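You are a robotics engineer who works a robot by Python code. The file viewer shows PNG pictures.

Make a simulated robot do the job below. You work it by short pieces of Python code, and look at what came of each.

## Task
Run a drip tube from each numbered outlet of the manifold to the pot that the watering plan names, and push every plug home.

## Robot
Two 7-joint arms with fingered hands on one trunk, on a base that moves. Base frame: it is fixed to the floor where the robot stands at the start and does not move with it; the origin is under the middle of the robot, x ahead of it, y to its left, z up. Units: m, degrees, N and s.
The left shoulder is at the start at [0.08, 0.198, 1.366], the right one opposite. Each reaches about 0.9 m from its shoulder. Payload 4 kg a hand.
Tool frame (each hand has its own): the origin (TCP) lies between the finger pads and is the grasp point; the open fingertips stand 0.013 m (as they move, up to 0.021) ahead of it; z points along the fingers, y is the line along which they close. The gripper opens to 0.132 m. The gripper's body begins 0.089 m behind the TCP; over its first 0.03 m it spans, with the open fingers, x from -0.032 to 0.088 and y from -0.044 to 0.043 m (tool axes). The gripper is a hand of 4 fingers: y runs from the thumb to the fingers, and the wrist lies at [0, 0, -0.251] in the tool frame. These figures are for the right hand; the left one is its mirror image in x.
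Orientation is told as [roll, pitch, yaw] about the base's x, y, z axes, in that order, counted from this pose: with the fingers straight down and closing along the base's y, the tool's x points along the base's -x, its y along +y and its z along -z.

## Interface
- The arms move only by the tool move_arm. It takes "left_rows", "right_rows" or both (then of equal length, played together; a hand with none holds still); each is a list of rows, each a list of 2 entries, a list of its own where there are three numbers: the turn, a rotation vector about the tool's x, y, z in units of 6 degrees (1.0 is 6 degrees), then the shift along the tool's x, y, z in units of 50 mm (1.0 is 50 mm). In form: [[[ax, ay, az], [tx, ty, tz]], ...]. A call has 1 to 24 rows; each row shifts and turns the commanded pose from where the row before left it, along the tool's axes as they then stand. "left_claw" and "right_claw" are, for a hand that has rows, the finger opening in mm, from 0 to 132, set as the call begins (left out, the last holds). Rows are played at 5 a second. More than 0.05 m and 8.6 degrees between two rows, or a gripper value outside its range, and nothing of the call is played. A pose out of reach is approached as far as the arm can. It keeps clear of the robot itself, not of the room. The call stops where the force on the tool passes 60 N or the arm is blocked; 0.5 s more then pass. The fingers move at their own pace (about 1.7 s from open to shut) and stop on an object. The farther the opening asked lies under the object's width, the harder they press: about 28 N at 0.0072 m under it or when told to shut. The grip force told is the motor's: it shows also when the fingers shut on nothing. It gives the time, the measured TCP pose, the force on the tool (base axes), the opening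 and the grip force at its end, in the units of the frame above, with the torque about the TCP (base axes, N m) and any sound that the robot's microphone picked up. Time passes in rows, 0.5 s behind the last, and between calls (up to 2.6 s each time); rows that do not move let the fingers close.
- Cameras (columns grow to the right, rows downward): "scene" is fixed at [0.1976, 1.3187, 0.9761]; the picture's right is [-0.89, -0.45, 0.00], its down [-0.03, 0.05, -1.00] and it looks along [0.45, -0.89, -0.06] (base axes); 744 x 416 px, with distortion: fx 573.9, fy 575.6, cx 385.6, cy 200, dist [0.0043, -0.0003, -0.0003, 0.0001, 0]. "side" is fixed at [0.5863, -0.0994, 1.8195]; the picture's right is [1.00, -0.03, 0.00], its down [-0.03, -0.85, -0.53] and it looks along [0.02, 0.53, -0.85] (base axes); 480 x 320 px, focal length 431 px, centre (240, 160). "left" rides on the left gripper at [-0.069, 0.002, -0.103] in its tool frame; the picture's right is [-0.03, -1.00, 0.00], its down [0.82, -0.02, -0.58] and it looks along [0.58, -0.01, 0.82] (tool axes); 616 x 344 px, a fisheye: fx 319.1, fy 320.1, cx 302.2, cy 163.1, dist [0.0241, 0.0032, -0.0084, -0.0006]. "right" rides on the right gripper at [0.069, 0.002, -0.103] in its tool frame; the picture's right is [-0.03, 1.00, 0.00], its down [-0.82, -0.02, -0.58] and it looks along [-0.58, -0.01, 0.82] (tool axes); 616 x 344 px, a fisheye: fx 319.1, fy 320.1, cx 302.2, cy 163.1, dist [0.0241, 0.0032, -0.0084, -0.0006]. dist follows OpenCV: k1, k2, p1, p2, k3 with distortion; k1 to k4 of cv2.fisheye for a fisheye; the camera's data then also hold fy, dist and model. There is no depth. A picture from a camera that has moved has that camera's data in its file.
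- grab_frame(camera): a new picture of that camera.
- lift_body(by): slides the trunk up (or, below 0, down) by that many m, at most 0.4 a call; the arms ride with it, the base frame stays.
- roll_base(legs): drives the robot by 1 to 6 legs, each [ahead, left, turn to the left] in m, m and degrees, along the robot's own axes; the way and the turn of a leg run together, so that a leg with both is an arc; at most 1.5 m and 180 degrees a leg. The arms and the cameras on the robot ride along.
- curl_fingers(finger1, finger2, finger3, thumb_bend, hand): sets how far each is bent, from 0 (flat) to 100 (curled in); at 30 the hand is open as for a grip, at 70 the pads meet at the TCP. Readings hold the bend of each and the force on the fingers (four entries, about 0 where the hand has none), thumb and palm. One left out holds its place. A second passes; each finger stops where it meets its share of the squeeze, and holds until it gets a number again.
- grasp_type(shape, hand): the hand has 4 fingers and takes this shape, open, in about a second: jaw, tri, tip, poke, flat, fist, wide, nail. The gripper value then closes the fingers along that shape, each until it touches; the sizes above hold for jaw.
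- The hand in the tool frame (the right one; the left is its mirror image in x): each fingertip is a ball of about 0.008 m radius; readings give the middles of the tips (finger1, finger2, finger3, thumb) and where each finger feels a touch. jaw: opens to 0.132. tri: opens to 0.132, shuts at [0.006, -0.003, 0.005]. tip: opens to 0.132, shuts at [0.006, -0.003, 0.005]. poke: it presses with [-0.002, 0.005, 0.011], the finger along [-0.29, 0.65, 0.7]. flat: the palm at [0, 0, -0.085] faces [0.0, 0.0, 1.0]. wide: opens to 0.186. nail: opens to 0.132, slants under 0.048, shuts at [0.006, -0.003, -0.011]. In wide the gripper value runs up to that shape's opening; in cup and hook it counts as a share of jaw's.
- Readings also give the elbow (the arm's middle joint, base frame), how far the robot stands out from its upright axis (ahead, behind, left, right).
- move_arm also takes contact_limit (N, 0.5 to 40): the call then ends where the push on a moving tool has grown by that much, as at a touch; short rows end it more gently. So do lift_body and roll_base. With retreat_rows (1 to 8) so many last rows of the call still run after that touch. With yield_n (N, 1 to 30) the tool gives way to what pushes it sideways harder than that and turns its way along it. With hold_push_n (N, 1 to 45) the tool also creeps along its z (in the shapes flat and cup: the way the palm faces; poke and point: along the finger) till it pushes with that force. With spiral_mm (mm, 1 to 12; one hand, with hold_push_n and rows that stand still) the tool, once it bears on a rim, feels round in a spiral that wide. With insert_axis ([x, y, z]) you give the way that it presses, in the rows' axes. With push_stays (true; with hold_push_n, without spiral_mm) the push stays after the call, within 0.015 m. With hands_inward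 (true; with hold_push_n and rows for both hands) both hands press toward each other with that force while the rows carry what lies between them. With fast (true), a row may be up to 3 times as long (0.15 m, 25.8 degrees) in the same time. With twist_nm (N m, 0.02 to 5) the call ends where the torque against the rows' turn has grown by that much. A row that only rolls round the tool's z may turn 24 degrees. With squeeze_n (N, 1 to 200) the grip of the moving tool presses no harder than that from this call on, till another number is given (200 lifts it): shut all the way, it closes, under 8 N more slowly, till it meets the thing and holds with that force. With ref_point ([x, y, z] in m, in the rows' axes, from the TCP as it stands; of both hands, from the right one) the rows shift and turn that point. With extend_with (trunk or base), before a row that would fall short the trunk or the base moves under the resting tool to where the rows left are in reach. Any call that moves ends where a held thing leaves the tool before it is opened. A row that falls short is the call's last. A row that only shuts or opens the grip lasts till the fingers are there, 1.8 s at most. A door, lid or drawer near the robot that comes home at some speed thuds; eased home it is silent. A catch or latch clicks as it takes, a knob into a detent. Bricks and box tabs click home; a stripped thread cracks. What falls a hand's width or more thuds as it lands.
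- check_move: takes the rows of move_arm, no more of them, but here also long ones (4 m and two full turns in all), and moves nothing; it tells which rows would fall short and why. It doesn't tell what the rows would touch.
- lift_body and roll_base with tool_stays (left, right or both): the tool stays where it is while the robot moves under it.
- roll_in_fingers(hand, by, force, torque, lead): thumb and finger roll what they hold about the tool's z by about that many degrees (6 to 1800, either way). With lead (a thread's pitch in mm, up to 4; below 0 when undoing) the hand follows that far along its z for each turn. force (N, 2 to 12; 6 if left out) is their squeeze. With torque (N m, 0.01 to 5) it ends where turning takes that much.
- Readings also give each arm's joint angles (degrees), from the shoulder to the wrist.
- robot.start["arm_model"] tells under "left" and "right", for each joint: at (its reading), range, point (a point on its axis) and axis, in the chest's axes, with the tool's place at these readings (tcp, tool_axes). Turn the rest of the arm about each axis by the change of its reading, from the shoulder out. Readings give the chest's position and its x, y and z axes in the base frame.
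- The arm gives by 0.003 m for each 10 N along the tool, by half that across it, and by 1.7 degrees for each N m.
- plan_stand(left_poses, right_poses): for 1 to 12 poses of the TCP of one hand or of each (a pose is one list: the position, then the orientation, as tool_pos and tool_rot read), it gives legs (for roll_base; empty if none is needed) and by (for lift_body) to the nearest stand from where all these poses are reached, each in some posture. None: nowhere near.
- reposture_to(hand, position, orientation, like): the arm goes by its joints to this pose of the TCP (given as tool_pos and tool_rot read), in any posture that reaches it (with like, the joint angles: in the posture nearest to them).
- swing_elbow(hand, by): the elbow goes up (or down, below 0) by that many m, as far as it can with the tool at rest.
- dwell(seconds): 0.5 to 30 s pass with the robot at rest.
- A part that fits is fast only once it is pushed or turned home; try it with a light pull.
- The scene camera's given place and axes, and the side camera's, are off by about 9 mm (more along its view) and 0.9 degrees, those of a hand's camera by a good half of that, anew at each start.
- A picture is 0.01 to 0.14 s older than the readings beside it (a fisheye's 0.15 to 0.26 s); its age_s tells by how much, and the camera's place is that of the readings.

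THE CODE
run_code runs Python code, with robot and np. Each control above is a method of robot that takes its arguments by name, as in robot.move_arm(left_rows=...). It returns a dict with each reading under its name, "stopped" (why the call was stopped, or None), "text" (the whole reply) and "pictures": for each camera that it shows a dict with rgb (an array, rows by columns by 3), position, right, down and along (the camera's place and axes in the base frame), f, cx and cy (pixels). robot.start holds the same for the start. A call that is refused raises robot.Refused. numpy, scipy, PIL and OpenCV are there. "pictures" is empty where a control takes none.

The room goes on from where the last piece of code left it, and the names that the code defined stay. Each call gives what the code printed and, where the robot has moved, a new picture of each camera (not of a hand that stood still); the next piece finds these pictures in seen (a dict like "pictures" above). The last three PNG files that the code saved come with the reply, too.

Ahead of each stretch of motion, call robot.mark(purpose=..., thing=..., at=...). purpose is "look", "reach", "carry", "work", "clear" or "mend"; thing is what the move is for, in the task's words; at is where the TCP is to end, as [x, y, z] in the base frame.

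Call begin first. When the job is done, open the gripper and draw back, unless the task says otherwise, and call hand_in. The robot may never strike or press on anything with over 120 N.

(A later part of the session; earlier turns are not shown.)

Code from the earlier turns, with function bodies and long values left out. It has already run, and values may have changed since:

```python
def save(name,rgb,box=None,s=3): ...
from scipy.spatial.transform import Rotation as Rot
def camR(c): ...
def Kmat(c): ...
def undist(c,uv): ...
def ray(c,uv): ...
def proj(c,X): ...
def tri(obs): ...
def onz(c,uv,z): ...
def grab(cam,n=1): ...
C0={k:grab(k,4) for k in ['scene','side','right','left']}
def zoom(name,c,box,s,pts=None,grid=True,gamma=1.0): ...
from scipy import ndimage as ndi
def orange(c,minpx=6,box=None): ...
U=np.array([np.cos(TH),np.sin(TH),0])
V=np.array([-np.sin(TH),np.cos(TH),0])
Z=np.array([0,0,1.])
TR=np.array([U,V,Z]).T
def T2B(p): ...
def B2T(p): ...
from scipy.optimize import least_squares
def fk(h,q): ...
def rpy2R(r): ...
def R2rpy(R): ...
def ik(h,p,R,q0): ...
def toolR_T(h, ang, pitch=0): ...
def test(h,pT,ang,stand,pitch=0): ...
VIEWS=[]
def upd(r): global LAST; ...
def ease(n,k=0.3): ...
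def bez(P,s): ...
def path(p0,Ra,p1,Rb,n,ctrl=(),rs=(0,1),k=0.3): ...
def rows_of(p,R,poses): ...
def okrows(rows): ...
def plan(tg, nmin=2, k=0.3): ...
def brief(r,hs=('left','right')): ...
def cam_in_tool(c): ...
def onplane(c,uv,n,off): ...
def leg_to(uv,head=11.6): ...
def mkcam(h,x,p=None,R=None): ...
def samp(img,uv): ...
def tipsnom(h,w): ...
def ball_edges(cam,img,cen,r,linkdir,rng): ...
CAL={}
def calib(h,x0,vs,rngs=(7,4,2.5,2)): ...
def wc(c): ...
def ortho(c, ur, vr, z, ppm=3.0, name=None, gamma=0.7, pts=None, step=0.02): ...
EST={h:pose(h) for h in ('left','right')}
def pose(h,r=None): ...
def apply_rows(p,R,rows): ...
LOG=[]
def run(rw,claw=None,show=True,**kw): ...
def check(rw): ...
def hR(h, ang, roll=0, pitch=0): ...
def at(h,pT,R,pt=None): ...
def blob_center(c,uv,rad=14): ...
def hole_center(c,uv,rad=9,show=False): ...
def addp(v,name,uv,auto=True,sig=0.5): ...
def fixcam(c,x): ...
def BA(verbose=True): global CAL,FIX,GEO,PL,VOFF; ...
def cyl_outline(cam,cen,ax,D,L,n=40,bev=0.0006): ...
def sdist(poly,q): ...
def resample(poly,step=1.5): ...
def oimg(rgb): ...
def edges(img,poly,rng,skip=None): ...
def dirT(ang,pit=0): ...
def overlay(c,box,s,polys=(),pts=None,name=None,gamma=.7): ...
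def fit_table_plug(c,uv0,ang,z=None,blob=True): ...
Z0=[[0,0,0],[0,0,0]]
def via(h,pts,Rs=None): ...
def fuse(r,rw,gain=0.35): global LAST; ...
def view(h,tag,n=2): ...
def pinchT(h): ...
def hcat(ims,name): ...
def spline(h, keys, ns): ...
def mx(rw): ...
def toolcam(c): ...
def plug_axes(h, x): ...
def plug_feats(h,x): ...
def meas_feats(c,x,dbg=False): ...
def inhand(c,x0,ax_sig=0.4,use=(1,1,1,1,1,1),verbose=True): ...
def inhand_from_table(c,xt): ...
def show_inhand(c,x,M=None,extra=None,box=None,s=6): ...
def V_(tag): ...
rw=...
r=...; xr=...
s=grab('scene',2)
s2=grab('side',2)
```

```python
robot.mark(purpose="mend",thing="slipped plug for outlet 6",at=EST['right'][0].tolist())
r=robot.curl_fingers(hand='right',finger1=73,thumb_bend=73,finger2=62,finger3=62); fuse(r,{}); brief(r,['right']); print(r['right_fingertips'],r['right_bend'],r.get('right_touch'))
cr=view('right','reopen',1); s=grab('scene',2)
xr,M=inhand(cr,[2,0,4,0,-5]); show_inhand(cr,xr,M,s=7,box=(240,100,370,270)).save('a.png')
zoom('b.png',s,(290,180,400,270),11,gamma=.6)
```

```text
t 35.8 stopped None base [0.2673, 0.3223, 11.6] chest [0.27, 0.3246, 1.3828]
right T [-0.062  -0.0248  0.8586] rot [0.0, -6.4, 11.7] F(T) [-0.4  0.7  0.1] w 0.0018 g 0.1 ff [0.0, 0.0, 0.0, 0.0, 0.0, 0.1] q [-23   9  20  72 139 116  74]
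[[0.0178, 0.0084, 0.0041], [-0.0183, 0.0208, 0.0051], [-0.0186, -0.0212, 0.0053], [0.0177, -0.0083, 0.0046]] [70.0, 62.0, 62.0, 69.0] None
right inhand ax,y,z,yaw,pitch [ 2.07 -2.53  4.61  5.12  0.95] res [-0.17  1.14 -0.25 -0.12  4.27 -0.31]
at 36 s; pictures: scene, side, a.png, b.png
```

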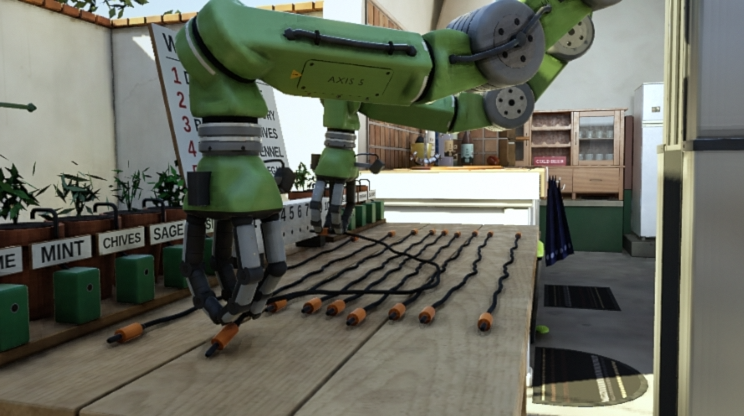

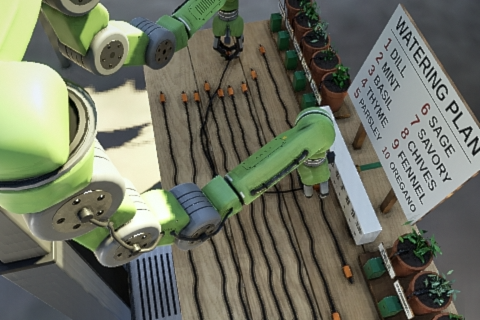

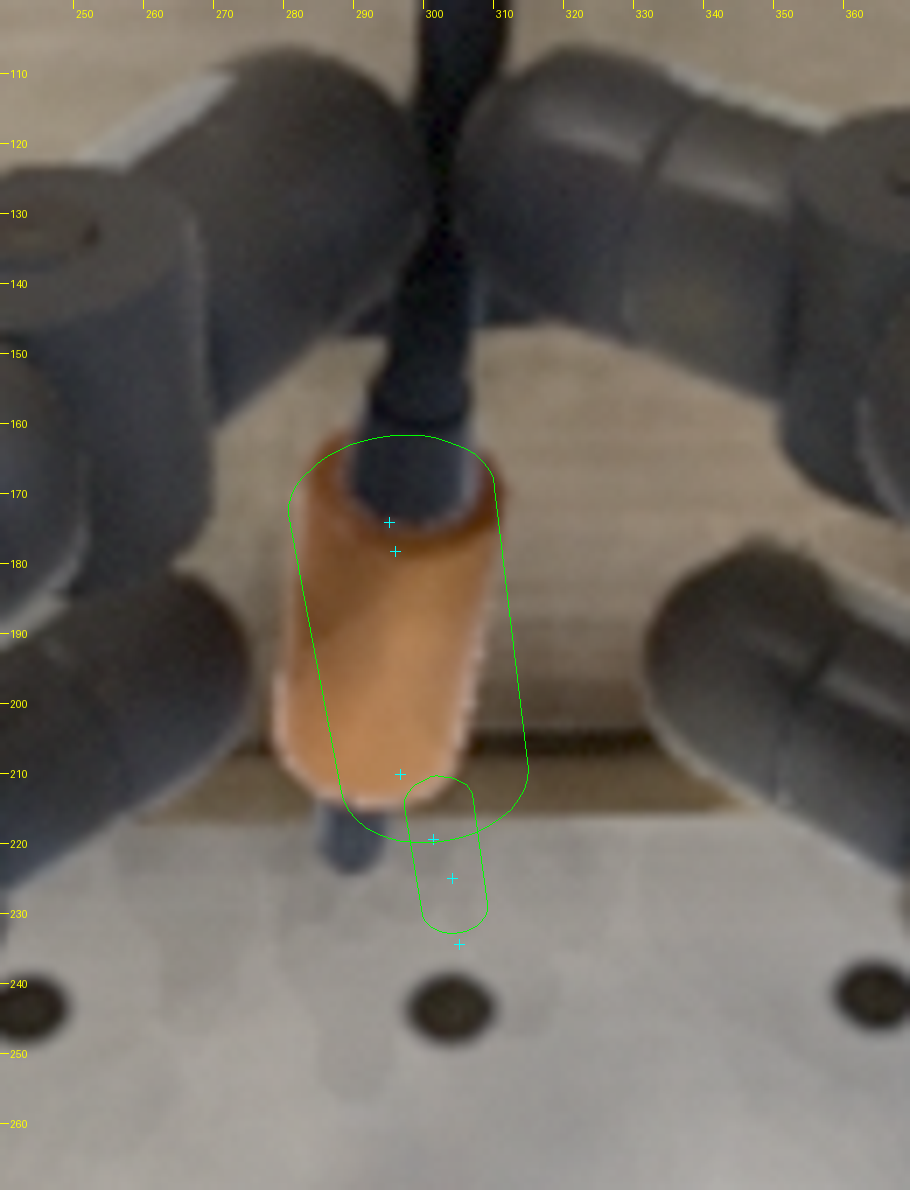

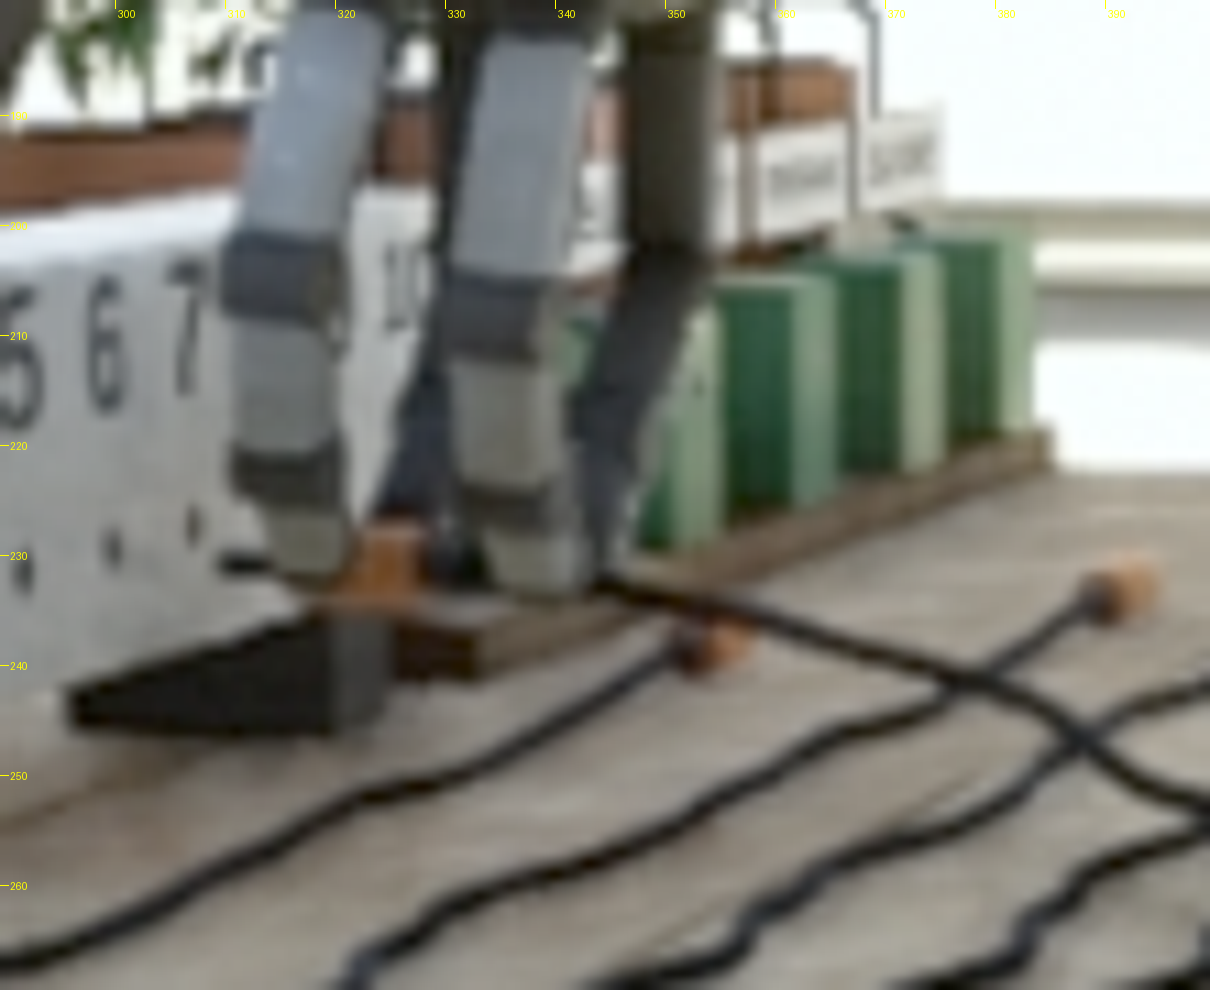

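```python
def inhand0(c,x0):
    # coarse fit of the outline of the orange body
    h=c['h']; cam=mkcam(h,CAL[h]); rgb=c['rgb'].astype(float); m=((rgb[...,0]-rgb[...,2])/(rgb.sum(-1)+30)>0.2)&(rgb[...,0]-rgb[...,2]>25)
    best=None
    q=proj(cam,plug_axes(h,x0)[0]); lab,n=ndi.label(m); ids=lab[int(q[1])-8:int(q[1])+8,int(q[0])-8:int(q[0])+8]; k=np.bincount(ids[ids>0]).argmax()
    ys,xs=np.nonzero(lab==k); yb=ys.max(); yt=ys.min()
    fr=xs[ys>=yb-9].mean(); re=xs[ys<=yt+12].mean()
    def f(y):
        F=plug_feats(h,y); return np.r_[F[1,1]-yb-0.5,F[0,1]-(yt+12),F[4,0]-fr,F[3,0]-re,(y[0]-x0[0])*5,(y[4]-x0[4])/8]
    return least_squares(f,x0).x
xr=inhand0(cr,np.array([2,0,4,0,-5.])); print(xr); xr,M=inhand(cr,xr); show_inhand(cr,xr,M,s=6).save('a.png')
def plugT(c,x):
    cen,d,_=plug_axes(c['h'],x); return B2T(c['p']+c['R']@(cen+d*0.026)),(c['R']@d)@TR
tip,dT=plugT(cr,xr); print('pin ball',tip,dT)
scF=fixcam(C0['scene'],FIX['scene']); sdF=fixcam(C0['side'],FIX['side'])
for v,n,uv in ((cr,'m6',(304,243.5)),(cr,'m5',(365,241.5)),(cr,'m7',(243,243.5)),(cr,'m10',(94,237)),(cr,'m1',(556,224)),(cr,'m2',(521,229))):
    hc=hole_center(v,uv,11); print(n,hc,proj(wc(v),T2B(HOLE[n])),B2T(onplane(wc(v),hc[0],U,T2B(HOLE[n])@U)))
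zoom('b.png',s,(292,215,342,245),24,pts=[proj(scF,T2B(tip)),proj(scF,T2B(HOLE['m6']))],gamma=.6)
```

```text
[ 2.0014 -5.3978  7.968  -2.8606 -8.8125]
right inhand ax,y,z,yaw,pitch [ 2.01 -4.78  7.42 -7.21 -8.32] res [-0.02  0.04 -0.02 -0.07  0.21 -0.12]
pin ball [-0.0147 -0.0329  0.8469] [ 0.9917 -0.1232 -0.0359]
m6 (array([303.924 , 243.7179]), 102.96875) [304.7075 242.0091] [ 0.0047 -0.0257  0.8498]
m5 (array([364.7258, 241.8676]), 95.921875) [365.2512 239.9519] [0.0047 0.0103 0.85  ]
m7 (array([243.3232, 243.8057]), 95.296875) [244.2727 242.3297] [ 0.0047 -0.0617  0.8497]
m10 (array([ 93.4135, 236.1502]), 54.859375) [ 94.1516 235.4035] [ 0.0047 -0.1695  0.8493]
m1 (array([553.6617, 223.7754]), 43.609375) [552.878  221.9398] [0.0047 0.1545 0.8503]
m2 (array([516.947, 228.807]), 56.515625) [516.3759 226.9469] [0.0047 0.1184 0.8502]
at 36 s; pictures: a.png, b.png
```

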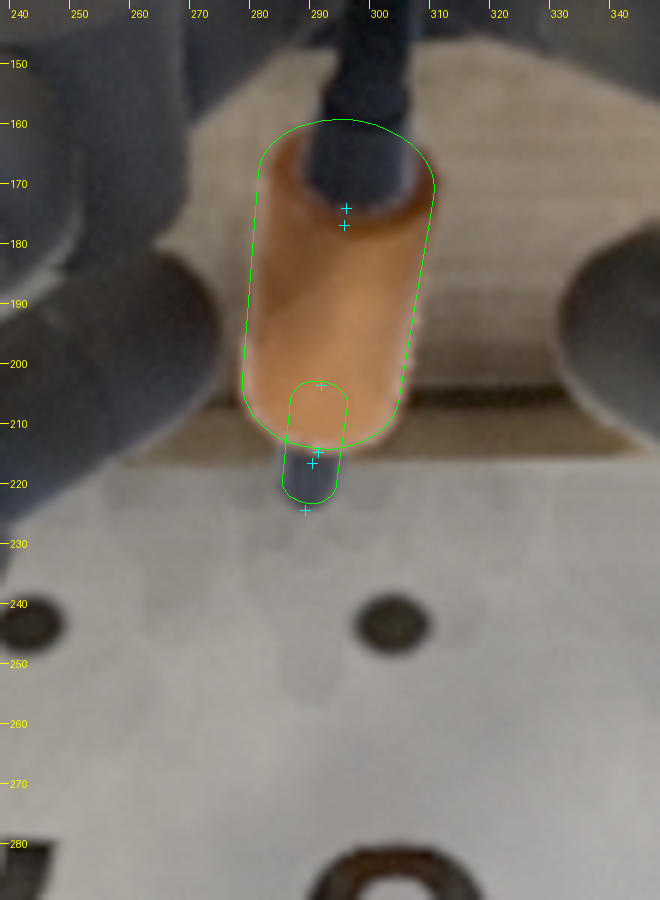

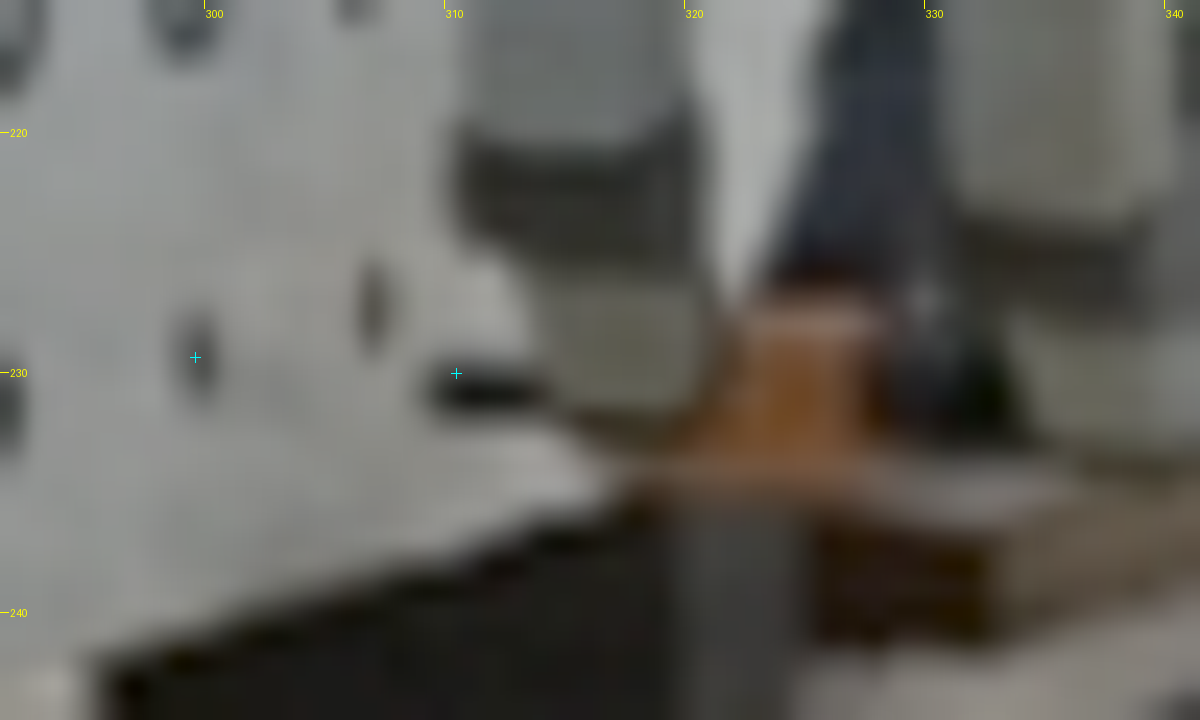

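```python
def tip_tool(h,x): cen,d,_=plug_axes(h,x); return cen+d*0.026,d
def align(h,x,holeT,gap,dirT_=(1,0,0),R=None,frac=(1,1)):
    # pose that puts the pin's ball centre 'gap' before the face, the plug along +u
    R=EST[h][1] if R is None else R; t,d=tip_tool(h,x); dw=R@d; tgt=TR@np.array(dirT_,float)
    ax=np.cross(dw,tgt); axT=ax@TR; ax=TR@(axT*np.array([1,frac[1],frac[0]]))
    R2=Rot.from_rotvec(ax).as_matrix()@R
    return dict(p=T2B(np.array(holeT)-[gap,0,0])-R2@t,R=R2)
H6=np.array([0.0047,-0.0257,0.8499])
tg={'right':align('right',xr,H6,0.0095,frac=(1,0))}
rw=plan(tg,4,k=0.45)
robot.mark(purpose="carry",thing="plug for outlet 6",at=tg['right']['p'].tolist())
r=run(rw)
cr=view('right','al6',1); s=grab('scene',3)
xr=inhand0(cr,xr); xr,M=inhand(cr,xr); tip,dT=plugT(cr,xr); print('pin ball',tip,dT)
hc=hole_center(cr,proj(wc(cr),T2B(H6)),8); print(hc,B2T(onplane(wc(cr),hc[0],U,T2B(H6)@U)))
hcat([show_inhand(cr,xr,M,s=6),zoom(None,s,(290,212,335,247),20,pts=[proj(scF,T2B(tip)),proj(scF,T2B(H6))],gamma=.6)],'a.png')
```

```text
right meas-pred mm [ 1.5 -1.  -0.3] deg [-0.13  0.2  -0.23]
t 37.4 stopped None base [0.2673, 0.3223, 11.6] chest [0.2701, 0.3246, 1.3828]
  >> right joints allow a turn about the tool's z of: [100.0, -240.0]
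right T [-0.051  -0.0246  0.8607] rot [-0.1, -6.1, 18.5] F(T) [ 0.2  0.2 -0.5] w 0.0018 g 0.1 ff [0.1, 0.0, 0.1, 0.1, 0.0, 0.0] q [-23  11  20  70 140 116  67]
right inhand ax,y,z,yaw,pitch [ 1.97 -6.7   6.81 -9.25 -7.3 ] res [ 0.09 -0.24  0.13 -0.13  1.22 -0.28]
pin ball [-0.0042 -0.029   0.8508] [ 0.9991 -0.0373 -0.0199]
(array([287.1139, 228.3638]), 111.1875) [ 0.0047 -0.0272  0.8491]
at 37 s; pictures: scene, right, side, a.png
```

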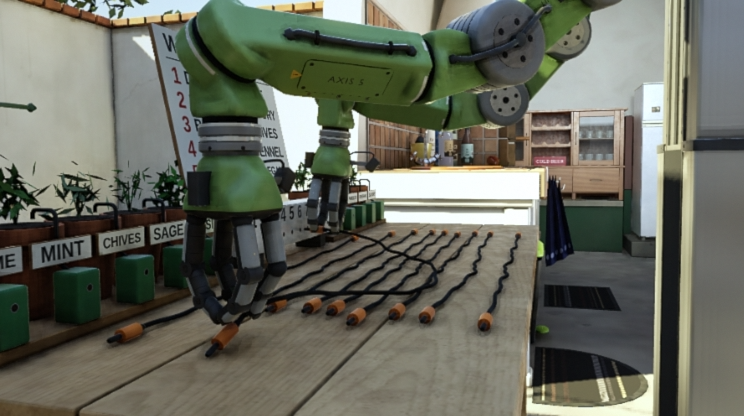

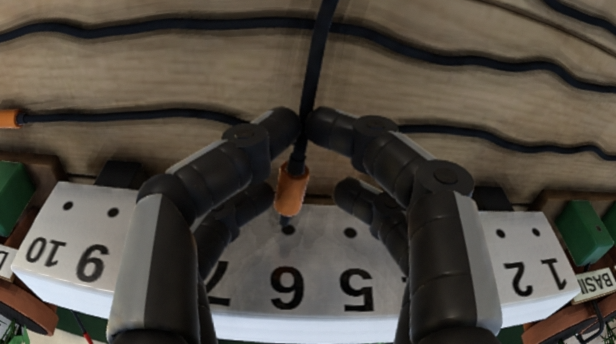

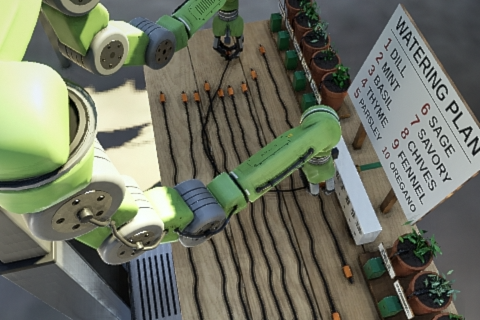

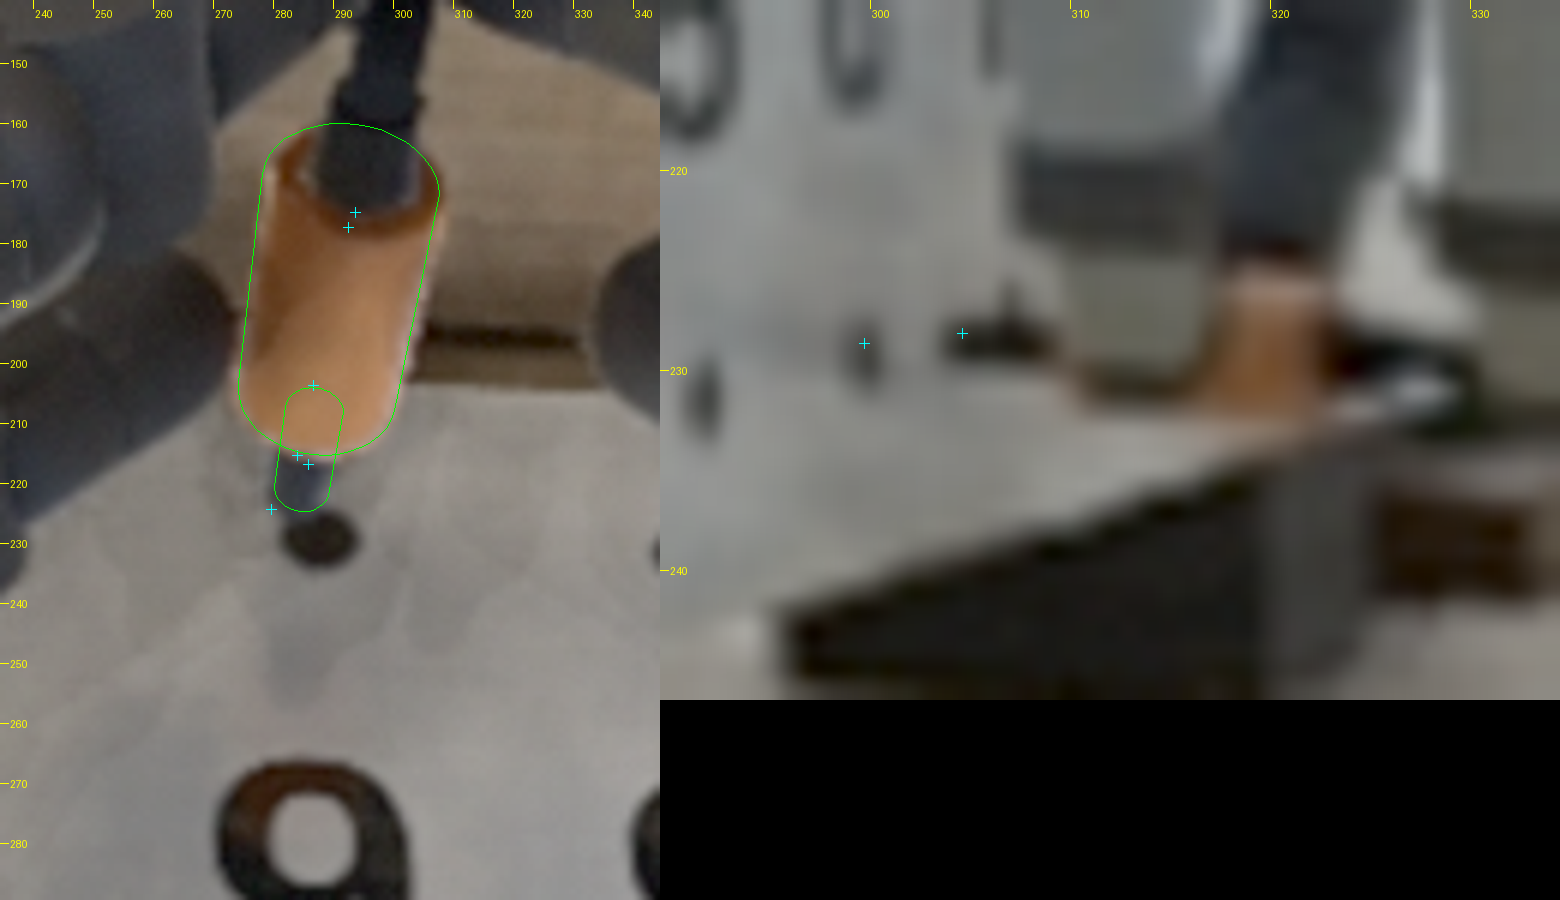

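```python
p,R=EST['right']; d=V*0.0018-Z*0.0015
rw={'right':rows_of(p,R,[(p+d+U*a,R) for a in (0.001,0.003,0.006,0.009,0.012,0.015)])}
robot.mark(purpose="work",thing="plug into outlet 6",at=(p+d+U*0.015).tolist())
r=run(rw,contact_limit=6)
cr=view('right','in6',1); s=grab('scene',3)
xr2=inhand0(cr,xr); xr2,M=inhand(cr,xr2,use=(1,1,0,1,1,0)); tip,dT=plugT(cr,xr2); print('pin ball',tip,dT)
hcat([show_inhand(cr,xr2,M,s=6),zoom(None,s,(290,212,335,247),20,pts=[proj(scF,T2B(tip)),proj(scF,T2B(H6))],gamma=.6)],'a.png')
```

```text
right meas-pred mm [-1.6  0.8 -0.7] deg [-0.11  0.33 -0.25]
t 39.0 stopped None base [0.2673, 0.3223, 11.6] chest [0.2695, 0.3234, 1.3832]
  >> right joints allow a turn about the tool's z of: [100.0, -240.0]
right T [-0.0386 -0.0213  0.8587] rot [-0.1, -5.9, 18.4] F(T) [-4.1  0.8 -0.5] w 0.0017 g 0.0 ff [0.1, 0.0, 0.0, 0.0, 0.0, 0.0] q [-22  14  18  66 141 114  67]
right inhand ax,y,z,yaw,pitch [  1.97  -5.85   6.35 -10.23  -5.88] res [ 0.   -0.    0.   -0.01  0.01  0.  ]
pin ball [ 0.009  -0.0262  0.8495] [ 0.9983 -0.0591 -0.0009]
at 39 s; pictures: scene, right, side, a.png
```

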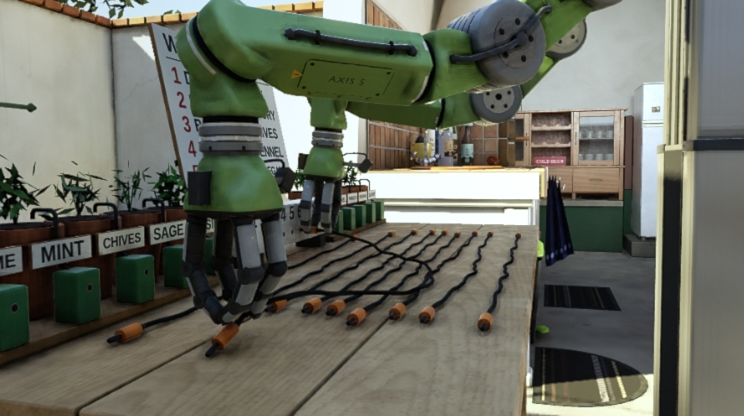

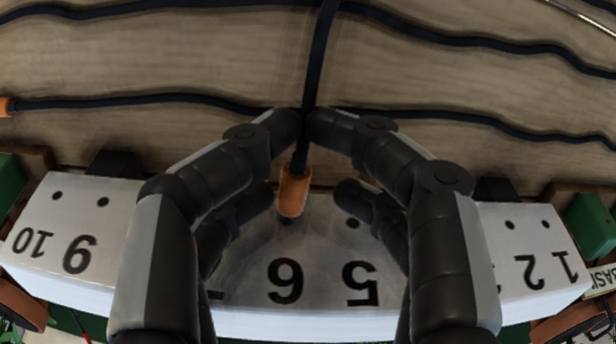

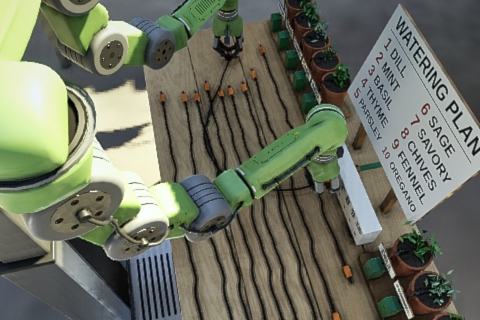

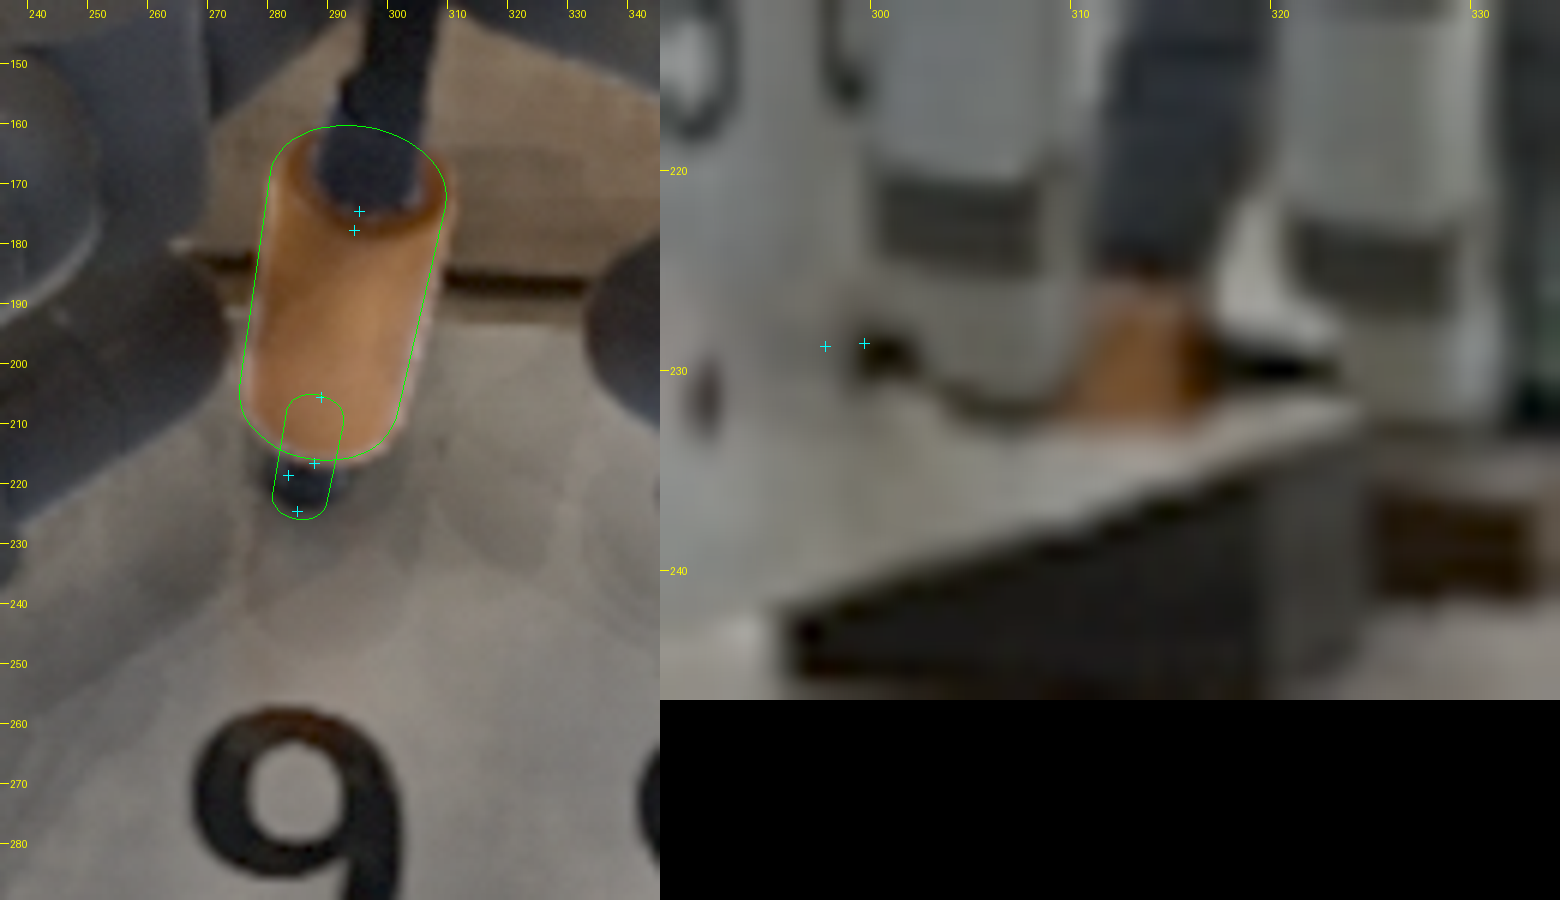

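```python
p,R=EST['right']; NP=np.array([0.018,0,0.007]); q=p+R@NP
R2=hR('right',-1.0,0,0.0); q2=q-Z*0.0012+V*0.0012-U*0.0003
poses=[]
for s_ in ease(5):
    Rk=R@Rot.from_rotvec(Rot.from_matrix(R.T@R2).as_rotvec()*s_).as_matrix(); poses.append((q+(q2-q)*s_-Rk@NP,Rk))
rw={'right':rows_of(p,R,poses)}
robot.mark(purpose="mend",thing="plug in outlet 6",at=poses[-1][0].tolist())
r=run(rw,squeeze_n=12)
cr=view('right','re6',1); s=grab('scene',3)
xr2=inhand0(cr,np.array([2,0,2,0,0.])); xr2,M=inhand(cr,xr2,use=(1,1,0,1,1,0)); tip,dT=plugT(cr,xr2); print('pin ball',tip,dT)
hcat([show_inhand(cr,xr2,M,s=6),zoom(None,s,(290,212,335,247),20,pts=[proj(scF,T2B(tip)),proj(scF,T2B(H6))],gamma=.6)],'a.png')
```

```text
right meas-pred mm [ 0.2  0.8 -0.6] deg [-0.1  0.  -0. ]
t 40.3 stopped None base [0.2673, 0.3223, 11.6] chest [0.2696, 0.3253, 1.3821]
  >> right joints allow a turn about the tool's z of: [100.0, -250.0]
right T [-0.0361 -0.0225  0.8557] rot [-0.1, 0.0, 10.6] F(T) [-2.7 -0.1 -0.1] w 0.0015 g 0.2 ff [0.0, 0.0, 0.1, 0.1, 0.1, 0.0] q [-21  21  16  59 140 118  72]
right inhand ax,y,z,yaw,pitch [ 2.   -1.88  1.75 -2.86 -0.35] res [ 0.01 -0.01  0.   -0.    0.    0.  ]
pin ball [ 0.0098 -0.0265  0.8488] [ 0.9977 -0.0673 -0.006 ]
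at 40 s; pictures: scene, right, side, a.png
```

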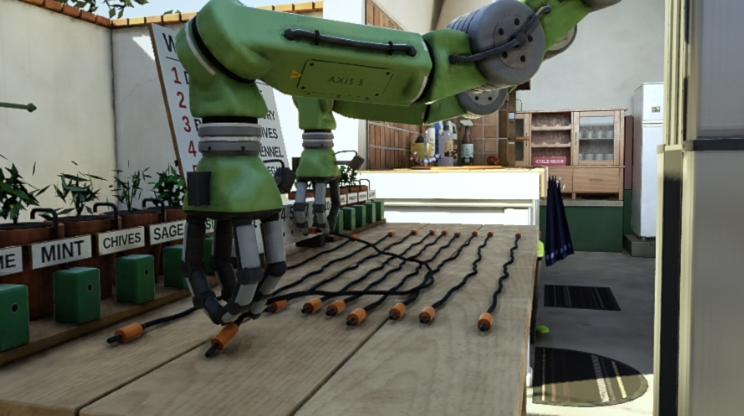

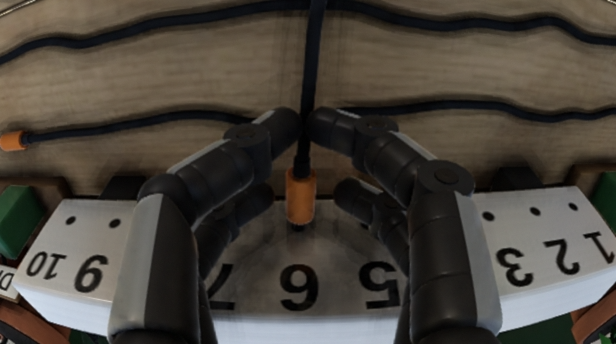

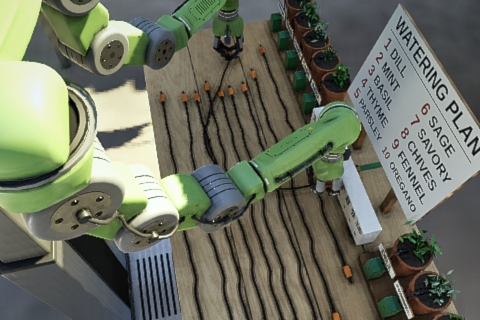

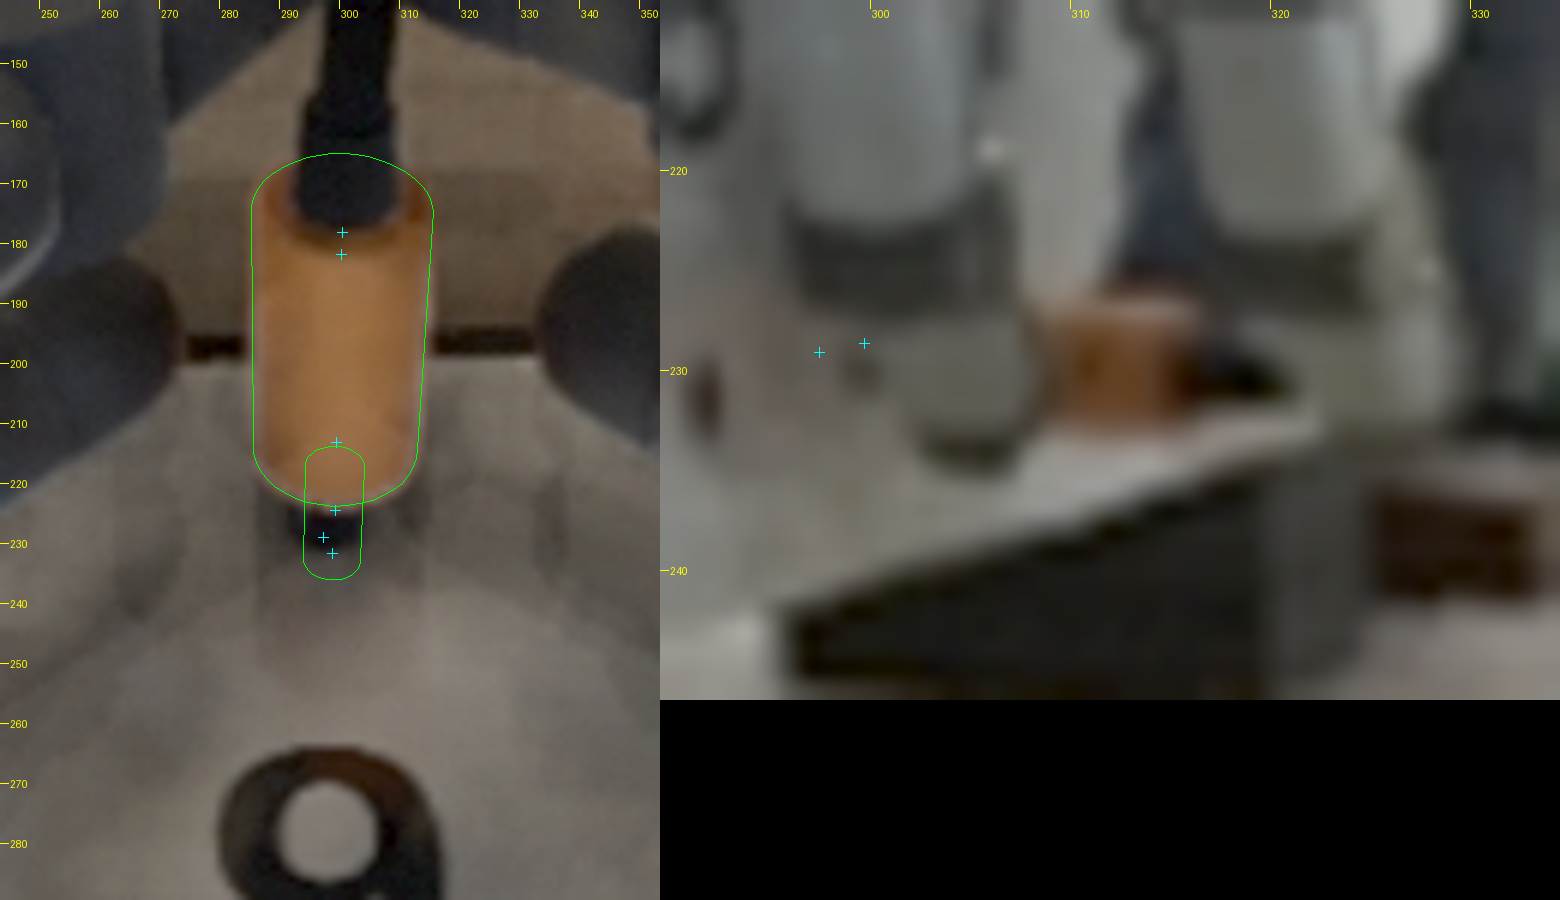

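```python
p,R=EST['right']; R2=hR('right',0,0,0)
tg=at('right',pinchT('right')+[0,-0.0022,-0.0008],R2)
rw=plan({'right':tg},2); rw['right']+= [Z0]*4
r=run(rw,dict(right=0),squeeze_n=12); print(r['right_fingertips'],r.get('right_touch'))
cr=view('right','grip6',1)
xr2,M=inhand(cr,[2,0,1,0,0],use=(1,1,0,1,1,0)); tip,dT=plugT(cr,xr2); print('pin ball',tip,dT)
show_inhand(cr,xr2,M,s=6).save('a.png')
```

```text
right meas-pred mm [ 0.4  0.2 -0.7] deg [-0.3  0.  -0.2]
t 42.0 stopped None base [0.2673, 0.3223, 11.6] chest [0.27, 0.3249, 1.3821]
  >> right joints allow a turn about the tool's z of: [100.0, -250.0]
right T [-0.0356 -0.0248  0.8542] rot [-0.3, 0.0, 11.4] F(T) [ 1.  -0.8 -0.1] w 0.0061 g 11.6 ff [0.1, 10.4, 11.3, 0.1, 0.0, 0.0] q [-21  21  16  59 140 118  71]
[[0.0178, 0.0084, 0.0041], [-0.0183, 0.012, 0.0052], [-0.0177, -0.0121, 0.0049], [0.0182, -0.0071, 0.0045]] [None, [-0.0178, 0.0071, 0.0055], [-0.0195, -0.0067, 0.0048], None]
right inhand ax,y,z,yaw,pitch [ 1.99 -0.42  1.56 -2.64  2.85] res [ 0.01 -0.01  0.   -0.01  0.01 -0.  ]
pin ball [ 0.01   -0.0266  0.8494] [ 0.9976 -0.0471  0.0498]
at 42 s; pictures: scene, right, side, a.png
```

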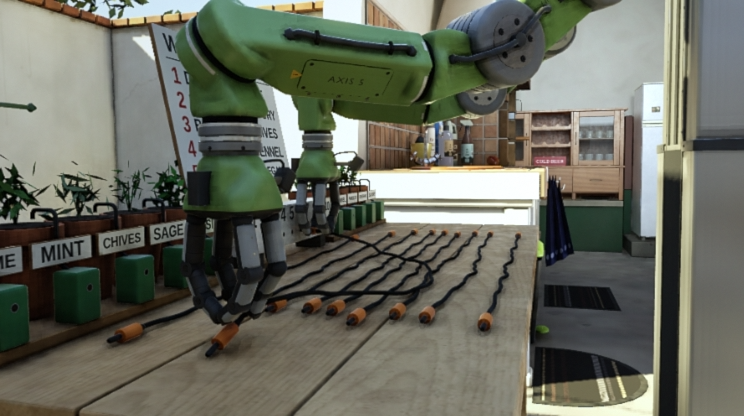

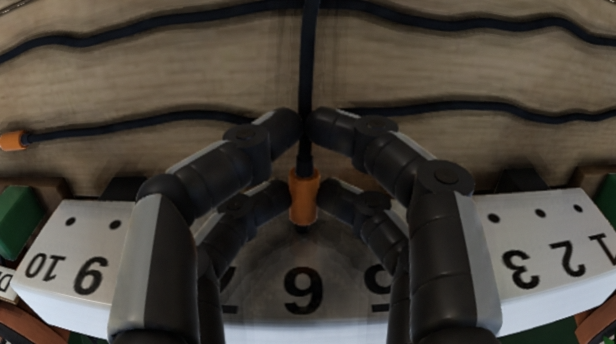

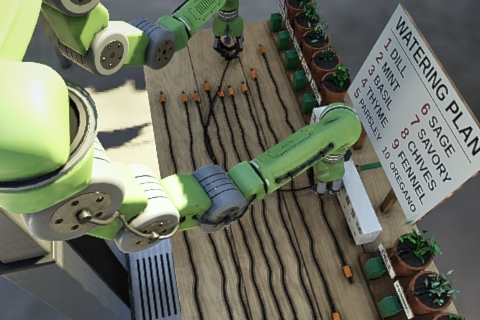

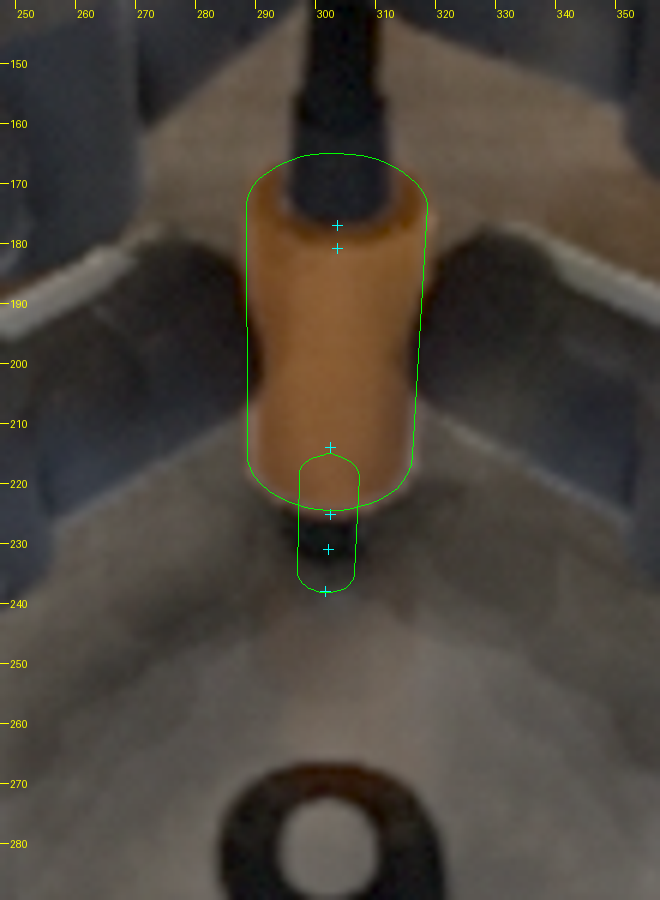

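```python
def push(h,steps,lim,**kw):
    p,R=EST[h]; rw={h:rows_of(p,R,[(p+U*a/1000,R) for a in steps])}
    return run(rw,contact_limit=lim,**kw)
robot.mark(purpose="work",thing="plug into outlet 6",at=(EST['right'][0]+U*0.009).tolist())
r=push('right',[1.5,3,4.5,6,7.5,9],14); print(r['right_wrist_torque'],r.get('right_touch'))
cr=view('right','push6',1); s=grab('scene',3)
xr3,M=inhand(cr,xr2,use=(1,1,0,1,1,0),ax_sig=2); tip,dT=plugT(cr,xr3); print('pin ball',tip,dT)
hcat([show_inhand(cr,xr3,M,s=6),zoom(None,s,(290,212,335,247),20,pts=[proj(scF,T2B(tip)),proj(scF,T2B(H6))],gamma=.6)],'a.png')
```

```text
right meas-pred mm [-5.2  0.6 -0.6] deg [ 0.01  0.4  -0.13]
t 43.5 stopped None base [0.2672, 0.3223, 11.6] chest [0.2673, 0.3225, 1.383]
  >> right joints allow a turn about the tool's z of: [100.0, -250.0]
right T [-0.0321 -0.0243  0.8541] rot [-0.1, 0.4, 11.4] F(T) [-11.   -2.2   1.4] w 0.0051 g 11.8 ff [0.0, 10.7, 12.9, 0.1, 0.1, 0.0] q [-21  23  15  57 141 117  72]
[-0.01, 0.04, 0.01] [None, [-0.0175, 0.0071, 0.0043], [-0.0194, -0.0075, 0.0052], None]
right inhand ax,y,z,yaw,pitch [ 1.91 -0.53  1.91 -1.99  4.4 ] res [ 0.01 -0.01  0.    0.   -0.   -0.  ]
pin ball [ 0.0136 -0.0259  0.8489] [ 0.9968 -0.038   0.0699]
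at 44 s; pictures: scene, right, side, a.png
```

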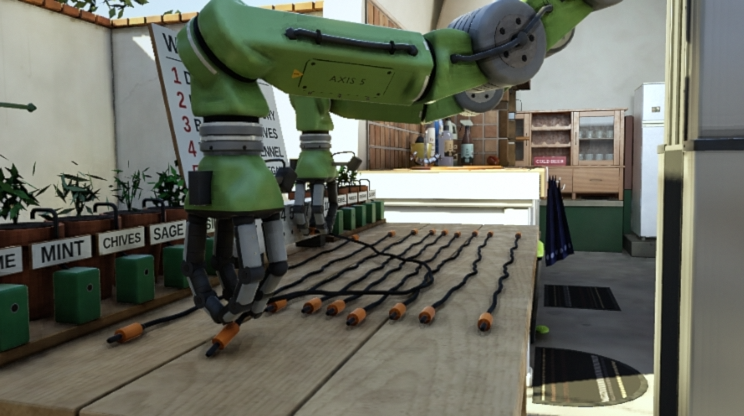

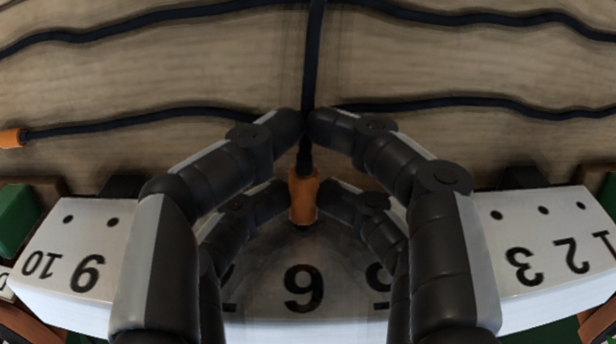

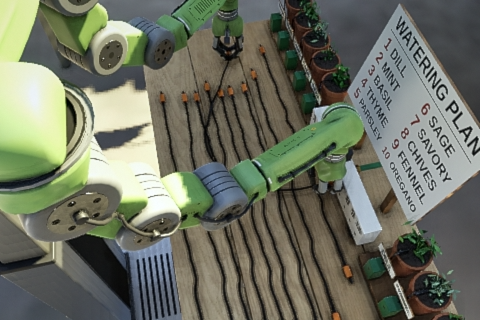

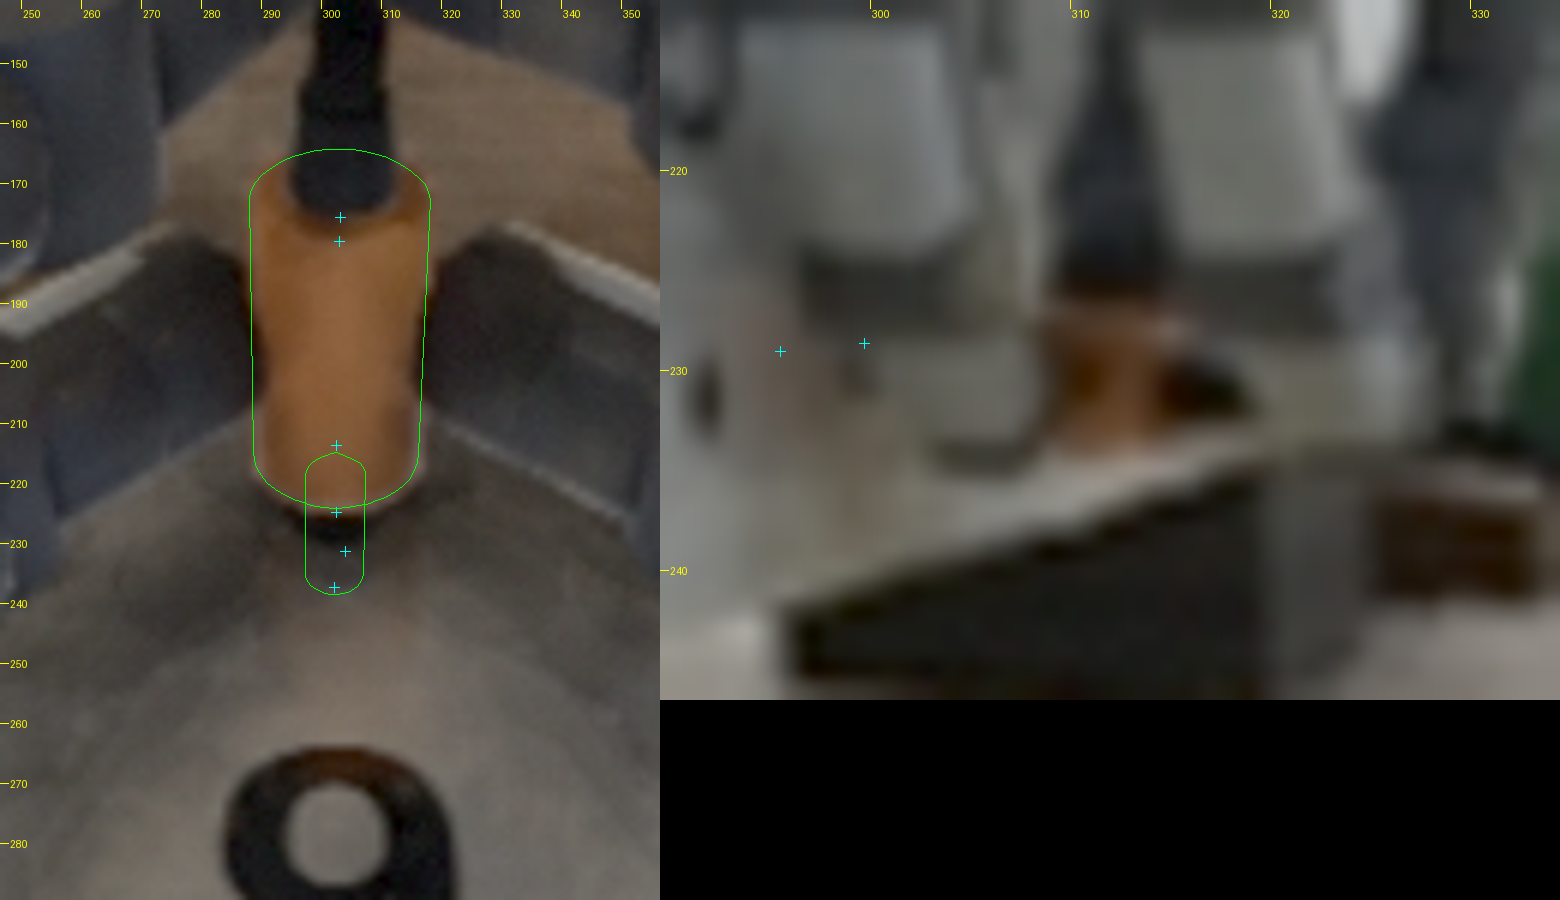

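```python
for k in HOLE: HOLE[k][2]=0.8498
def refine(c,names,rad=9,verbose=True,rot_sig=0.15):
    obs=[]
    for n in names:
        q=proj(wc(c),T2B(HOLE[n]))
        if not(8<q[0]<607 and 8<q[1]<335): continue
        hc,a=hole_center(c,q,rad)
        if np.linalg.norm(hc-q)<5 and 15<a<140: obs.append((n,hc))
    def cam(x): return mkcam(c['h'],CAL[c['h']],c['p']+TR@x[:3]/1000,Rot.from_rotvec(TR@np.radians(x[3:])).as_matrix()@c['R'])
    f=lambda x:np.r_[np.ravel([proj(cam(x),T2B(HOLE[n]))-uv for n,uv in obs])/0.25,x[:3]/1.5,x[3:]/rot_sig]
    s=least_squares(f,np.zeros(6),loss='soft_l1'); x=s.x
    if verbose: print(c['tag'],[n for n,_ in obs],'shift',np.round(x,2),'res',np.round(s.fun[:-6]*.25,1))
    d=dict(c); d['p']=c['p']+TR@x[:3]/1000; d['R']=Rot.from_rotvec(TR@np.radians(x[3:])).as_matrix()@c['R']; return d
for tag,xx,names in (('reopen',None,['m1','m2','m5','m6','m7','m10']),('re6',[2,-1.88,1.75,-2.86,-0.35],['m1','m2','m3','m9','m10']),('grip6',xr2,['m1','m2','m3','m9','m10']),('push6',xr3,['m1','m2','m3','m9','m10'])):
    d=refine(V_(tag),names)
    if xx is not None: print('  ',plugT(d,np.array(xx)))
zoom('a.png',cr,(0,130,616,344),2.5,gamma=.6)
s2=grab('side',3); zoom('b.png',s2,(290,140,370,220),12,gamma=.7)
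```

```text
reopen ['m1', 'm2', 'm5', 'm6', 'm7', 'm10'] shift [ 0.01  0.54 -0.02 -0.2   0.   -0.04] res [-0.   0.  -0.   0.   0.1 -0.1  0.  -0.   0.  -0.  -0.1  0.1]
re6 ['m1', 'm2', 'm3', 'm9', 'm10'] shift [-0.45  0.96  0.95 -0.19 -0.    0.72] res [ 0.  -0.  -0.   0.   0.  -0.1 -0.   0.   0.   0.1]
   (array([ 0.0094, -0.025 ,  0.8498]), array([ 0.9985, -0.0548, -0.0057]))
grip6 ['m1', 'm2', 'm3', 'm9', 'm10'] shift [ 0.56  1.13 -0.55 -0.27  0.   -0.06] res [-0.1  0.1 -0.1  0.   0.2 -0.1  0.1 -0.  -0.1  0. ]
   (array([ 0.0106, -0.0256,  0.8488]), array([ 0.9976, -0.0478,  0.05  ]))
push6 ['m1', 'm2', 'm3', 'm9', 'm10'] shift [-0.15  0.43 -0.63 -0.27  0.    0.  ] res [-0.1  0.  -0.   0.   0.1 -0.1  0.   0.  -0.1  0. ]
   (array([ 0.0135, -0.0255,  0.8482]), array([ 0.9968, -0.0377,  0.07  ]))
at 44 s; pictures: a.png, b.png
```

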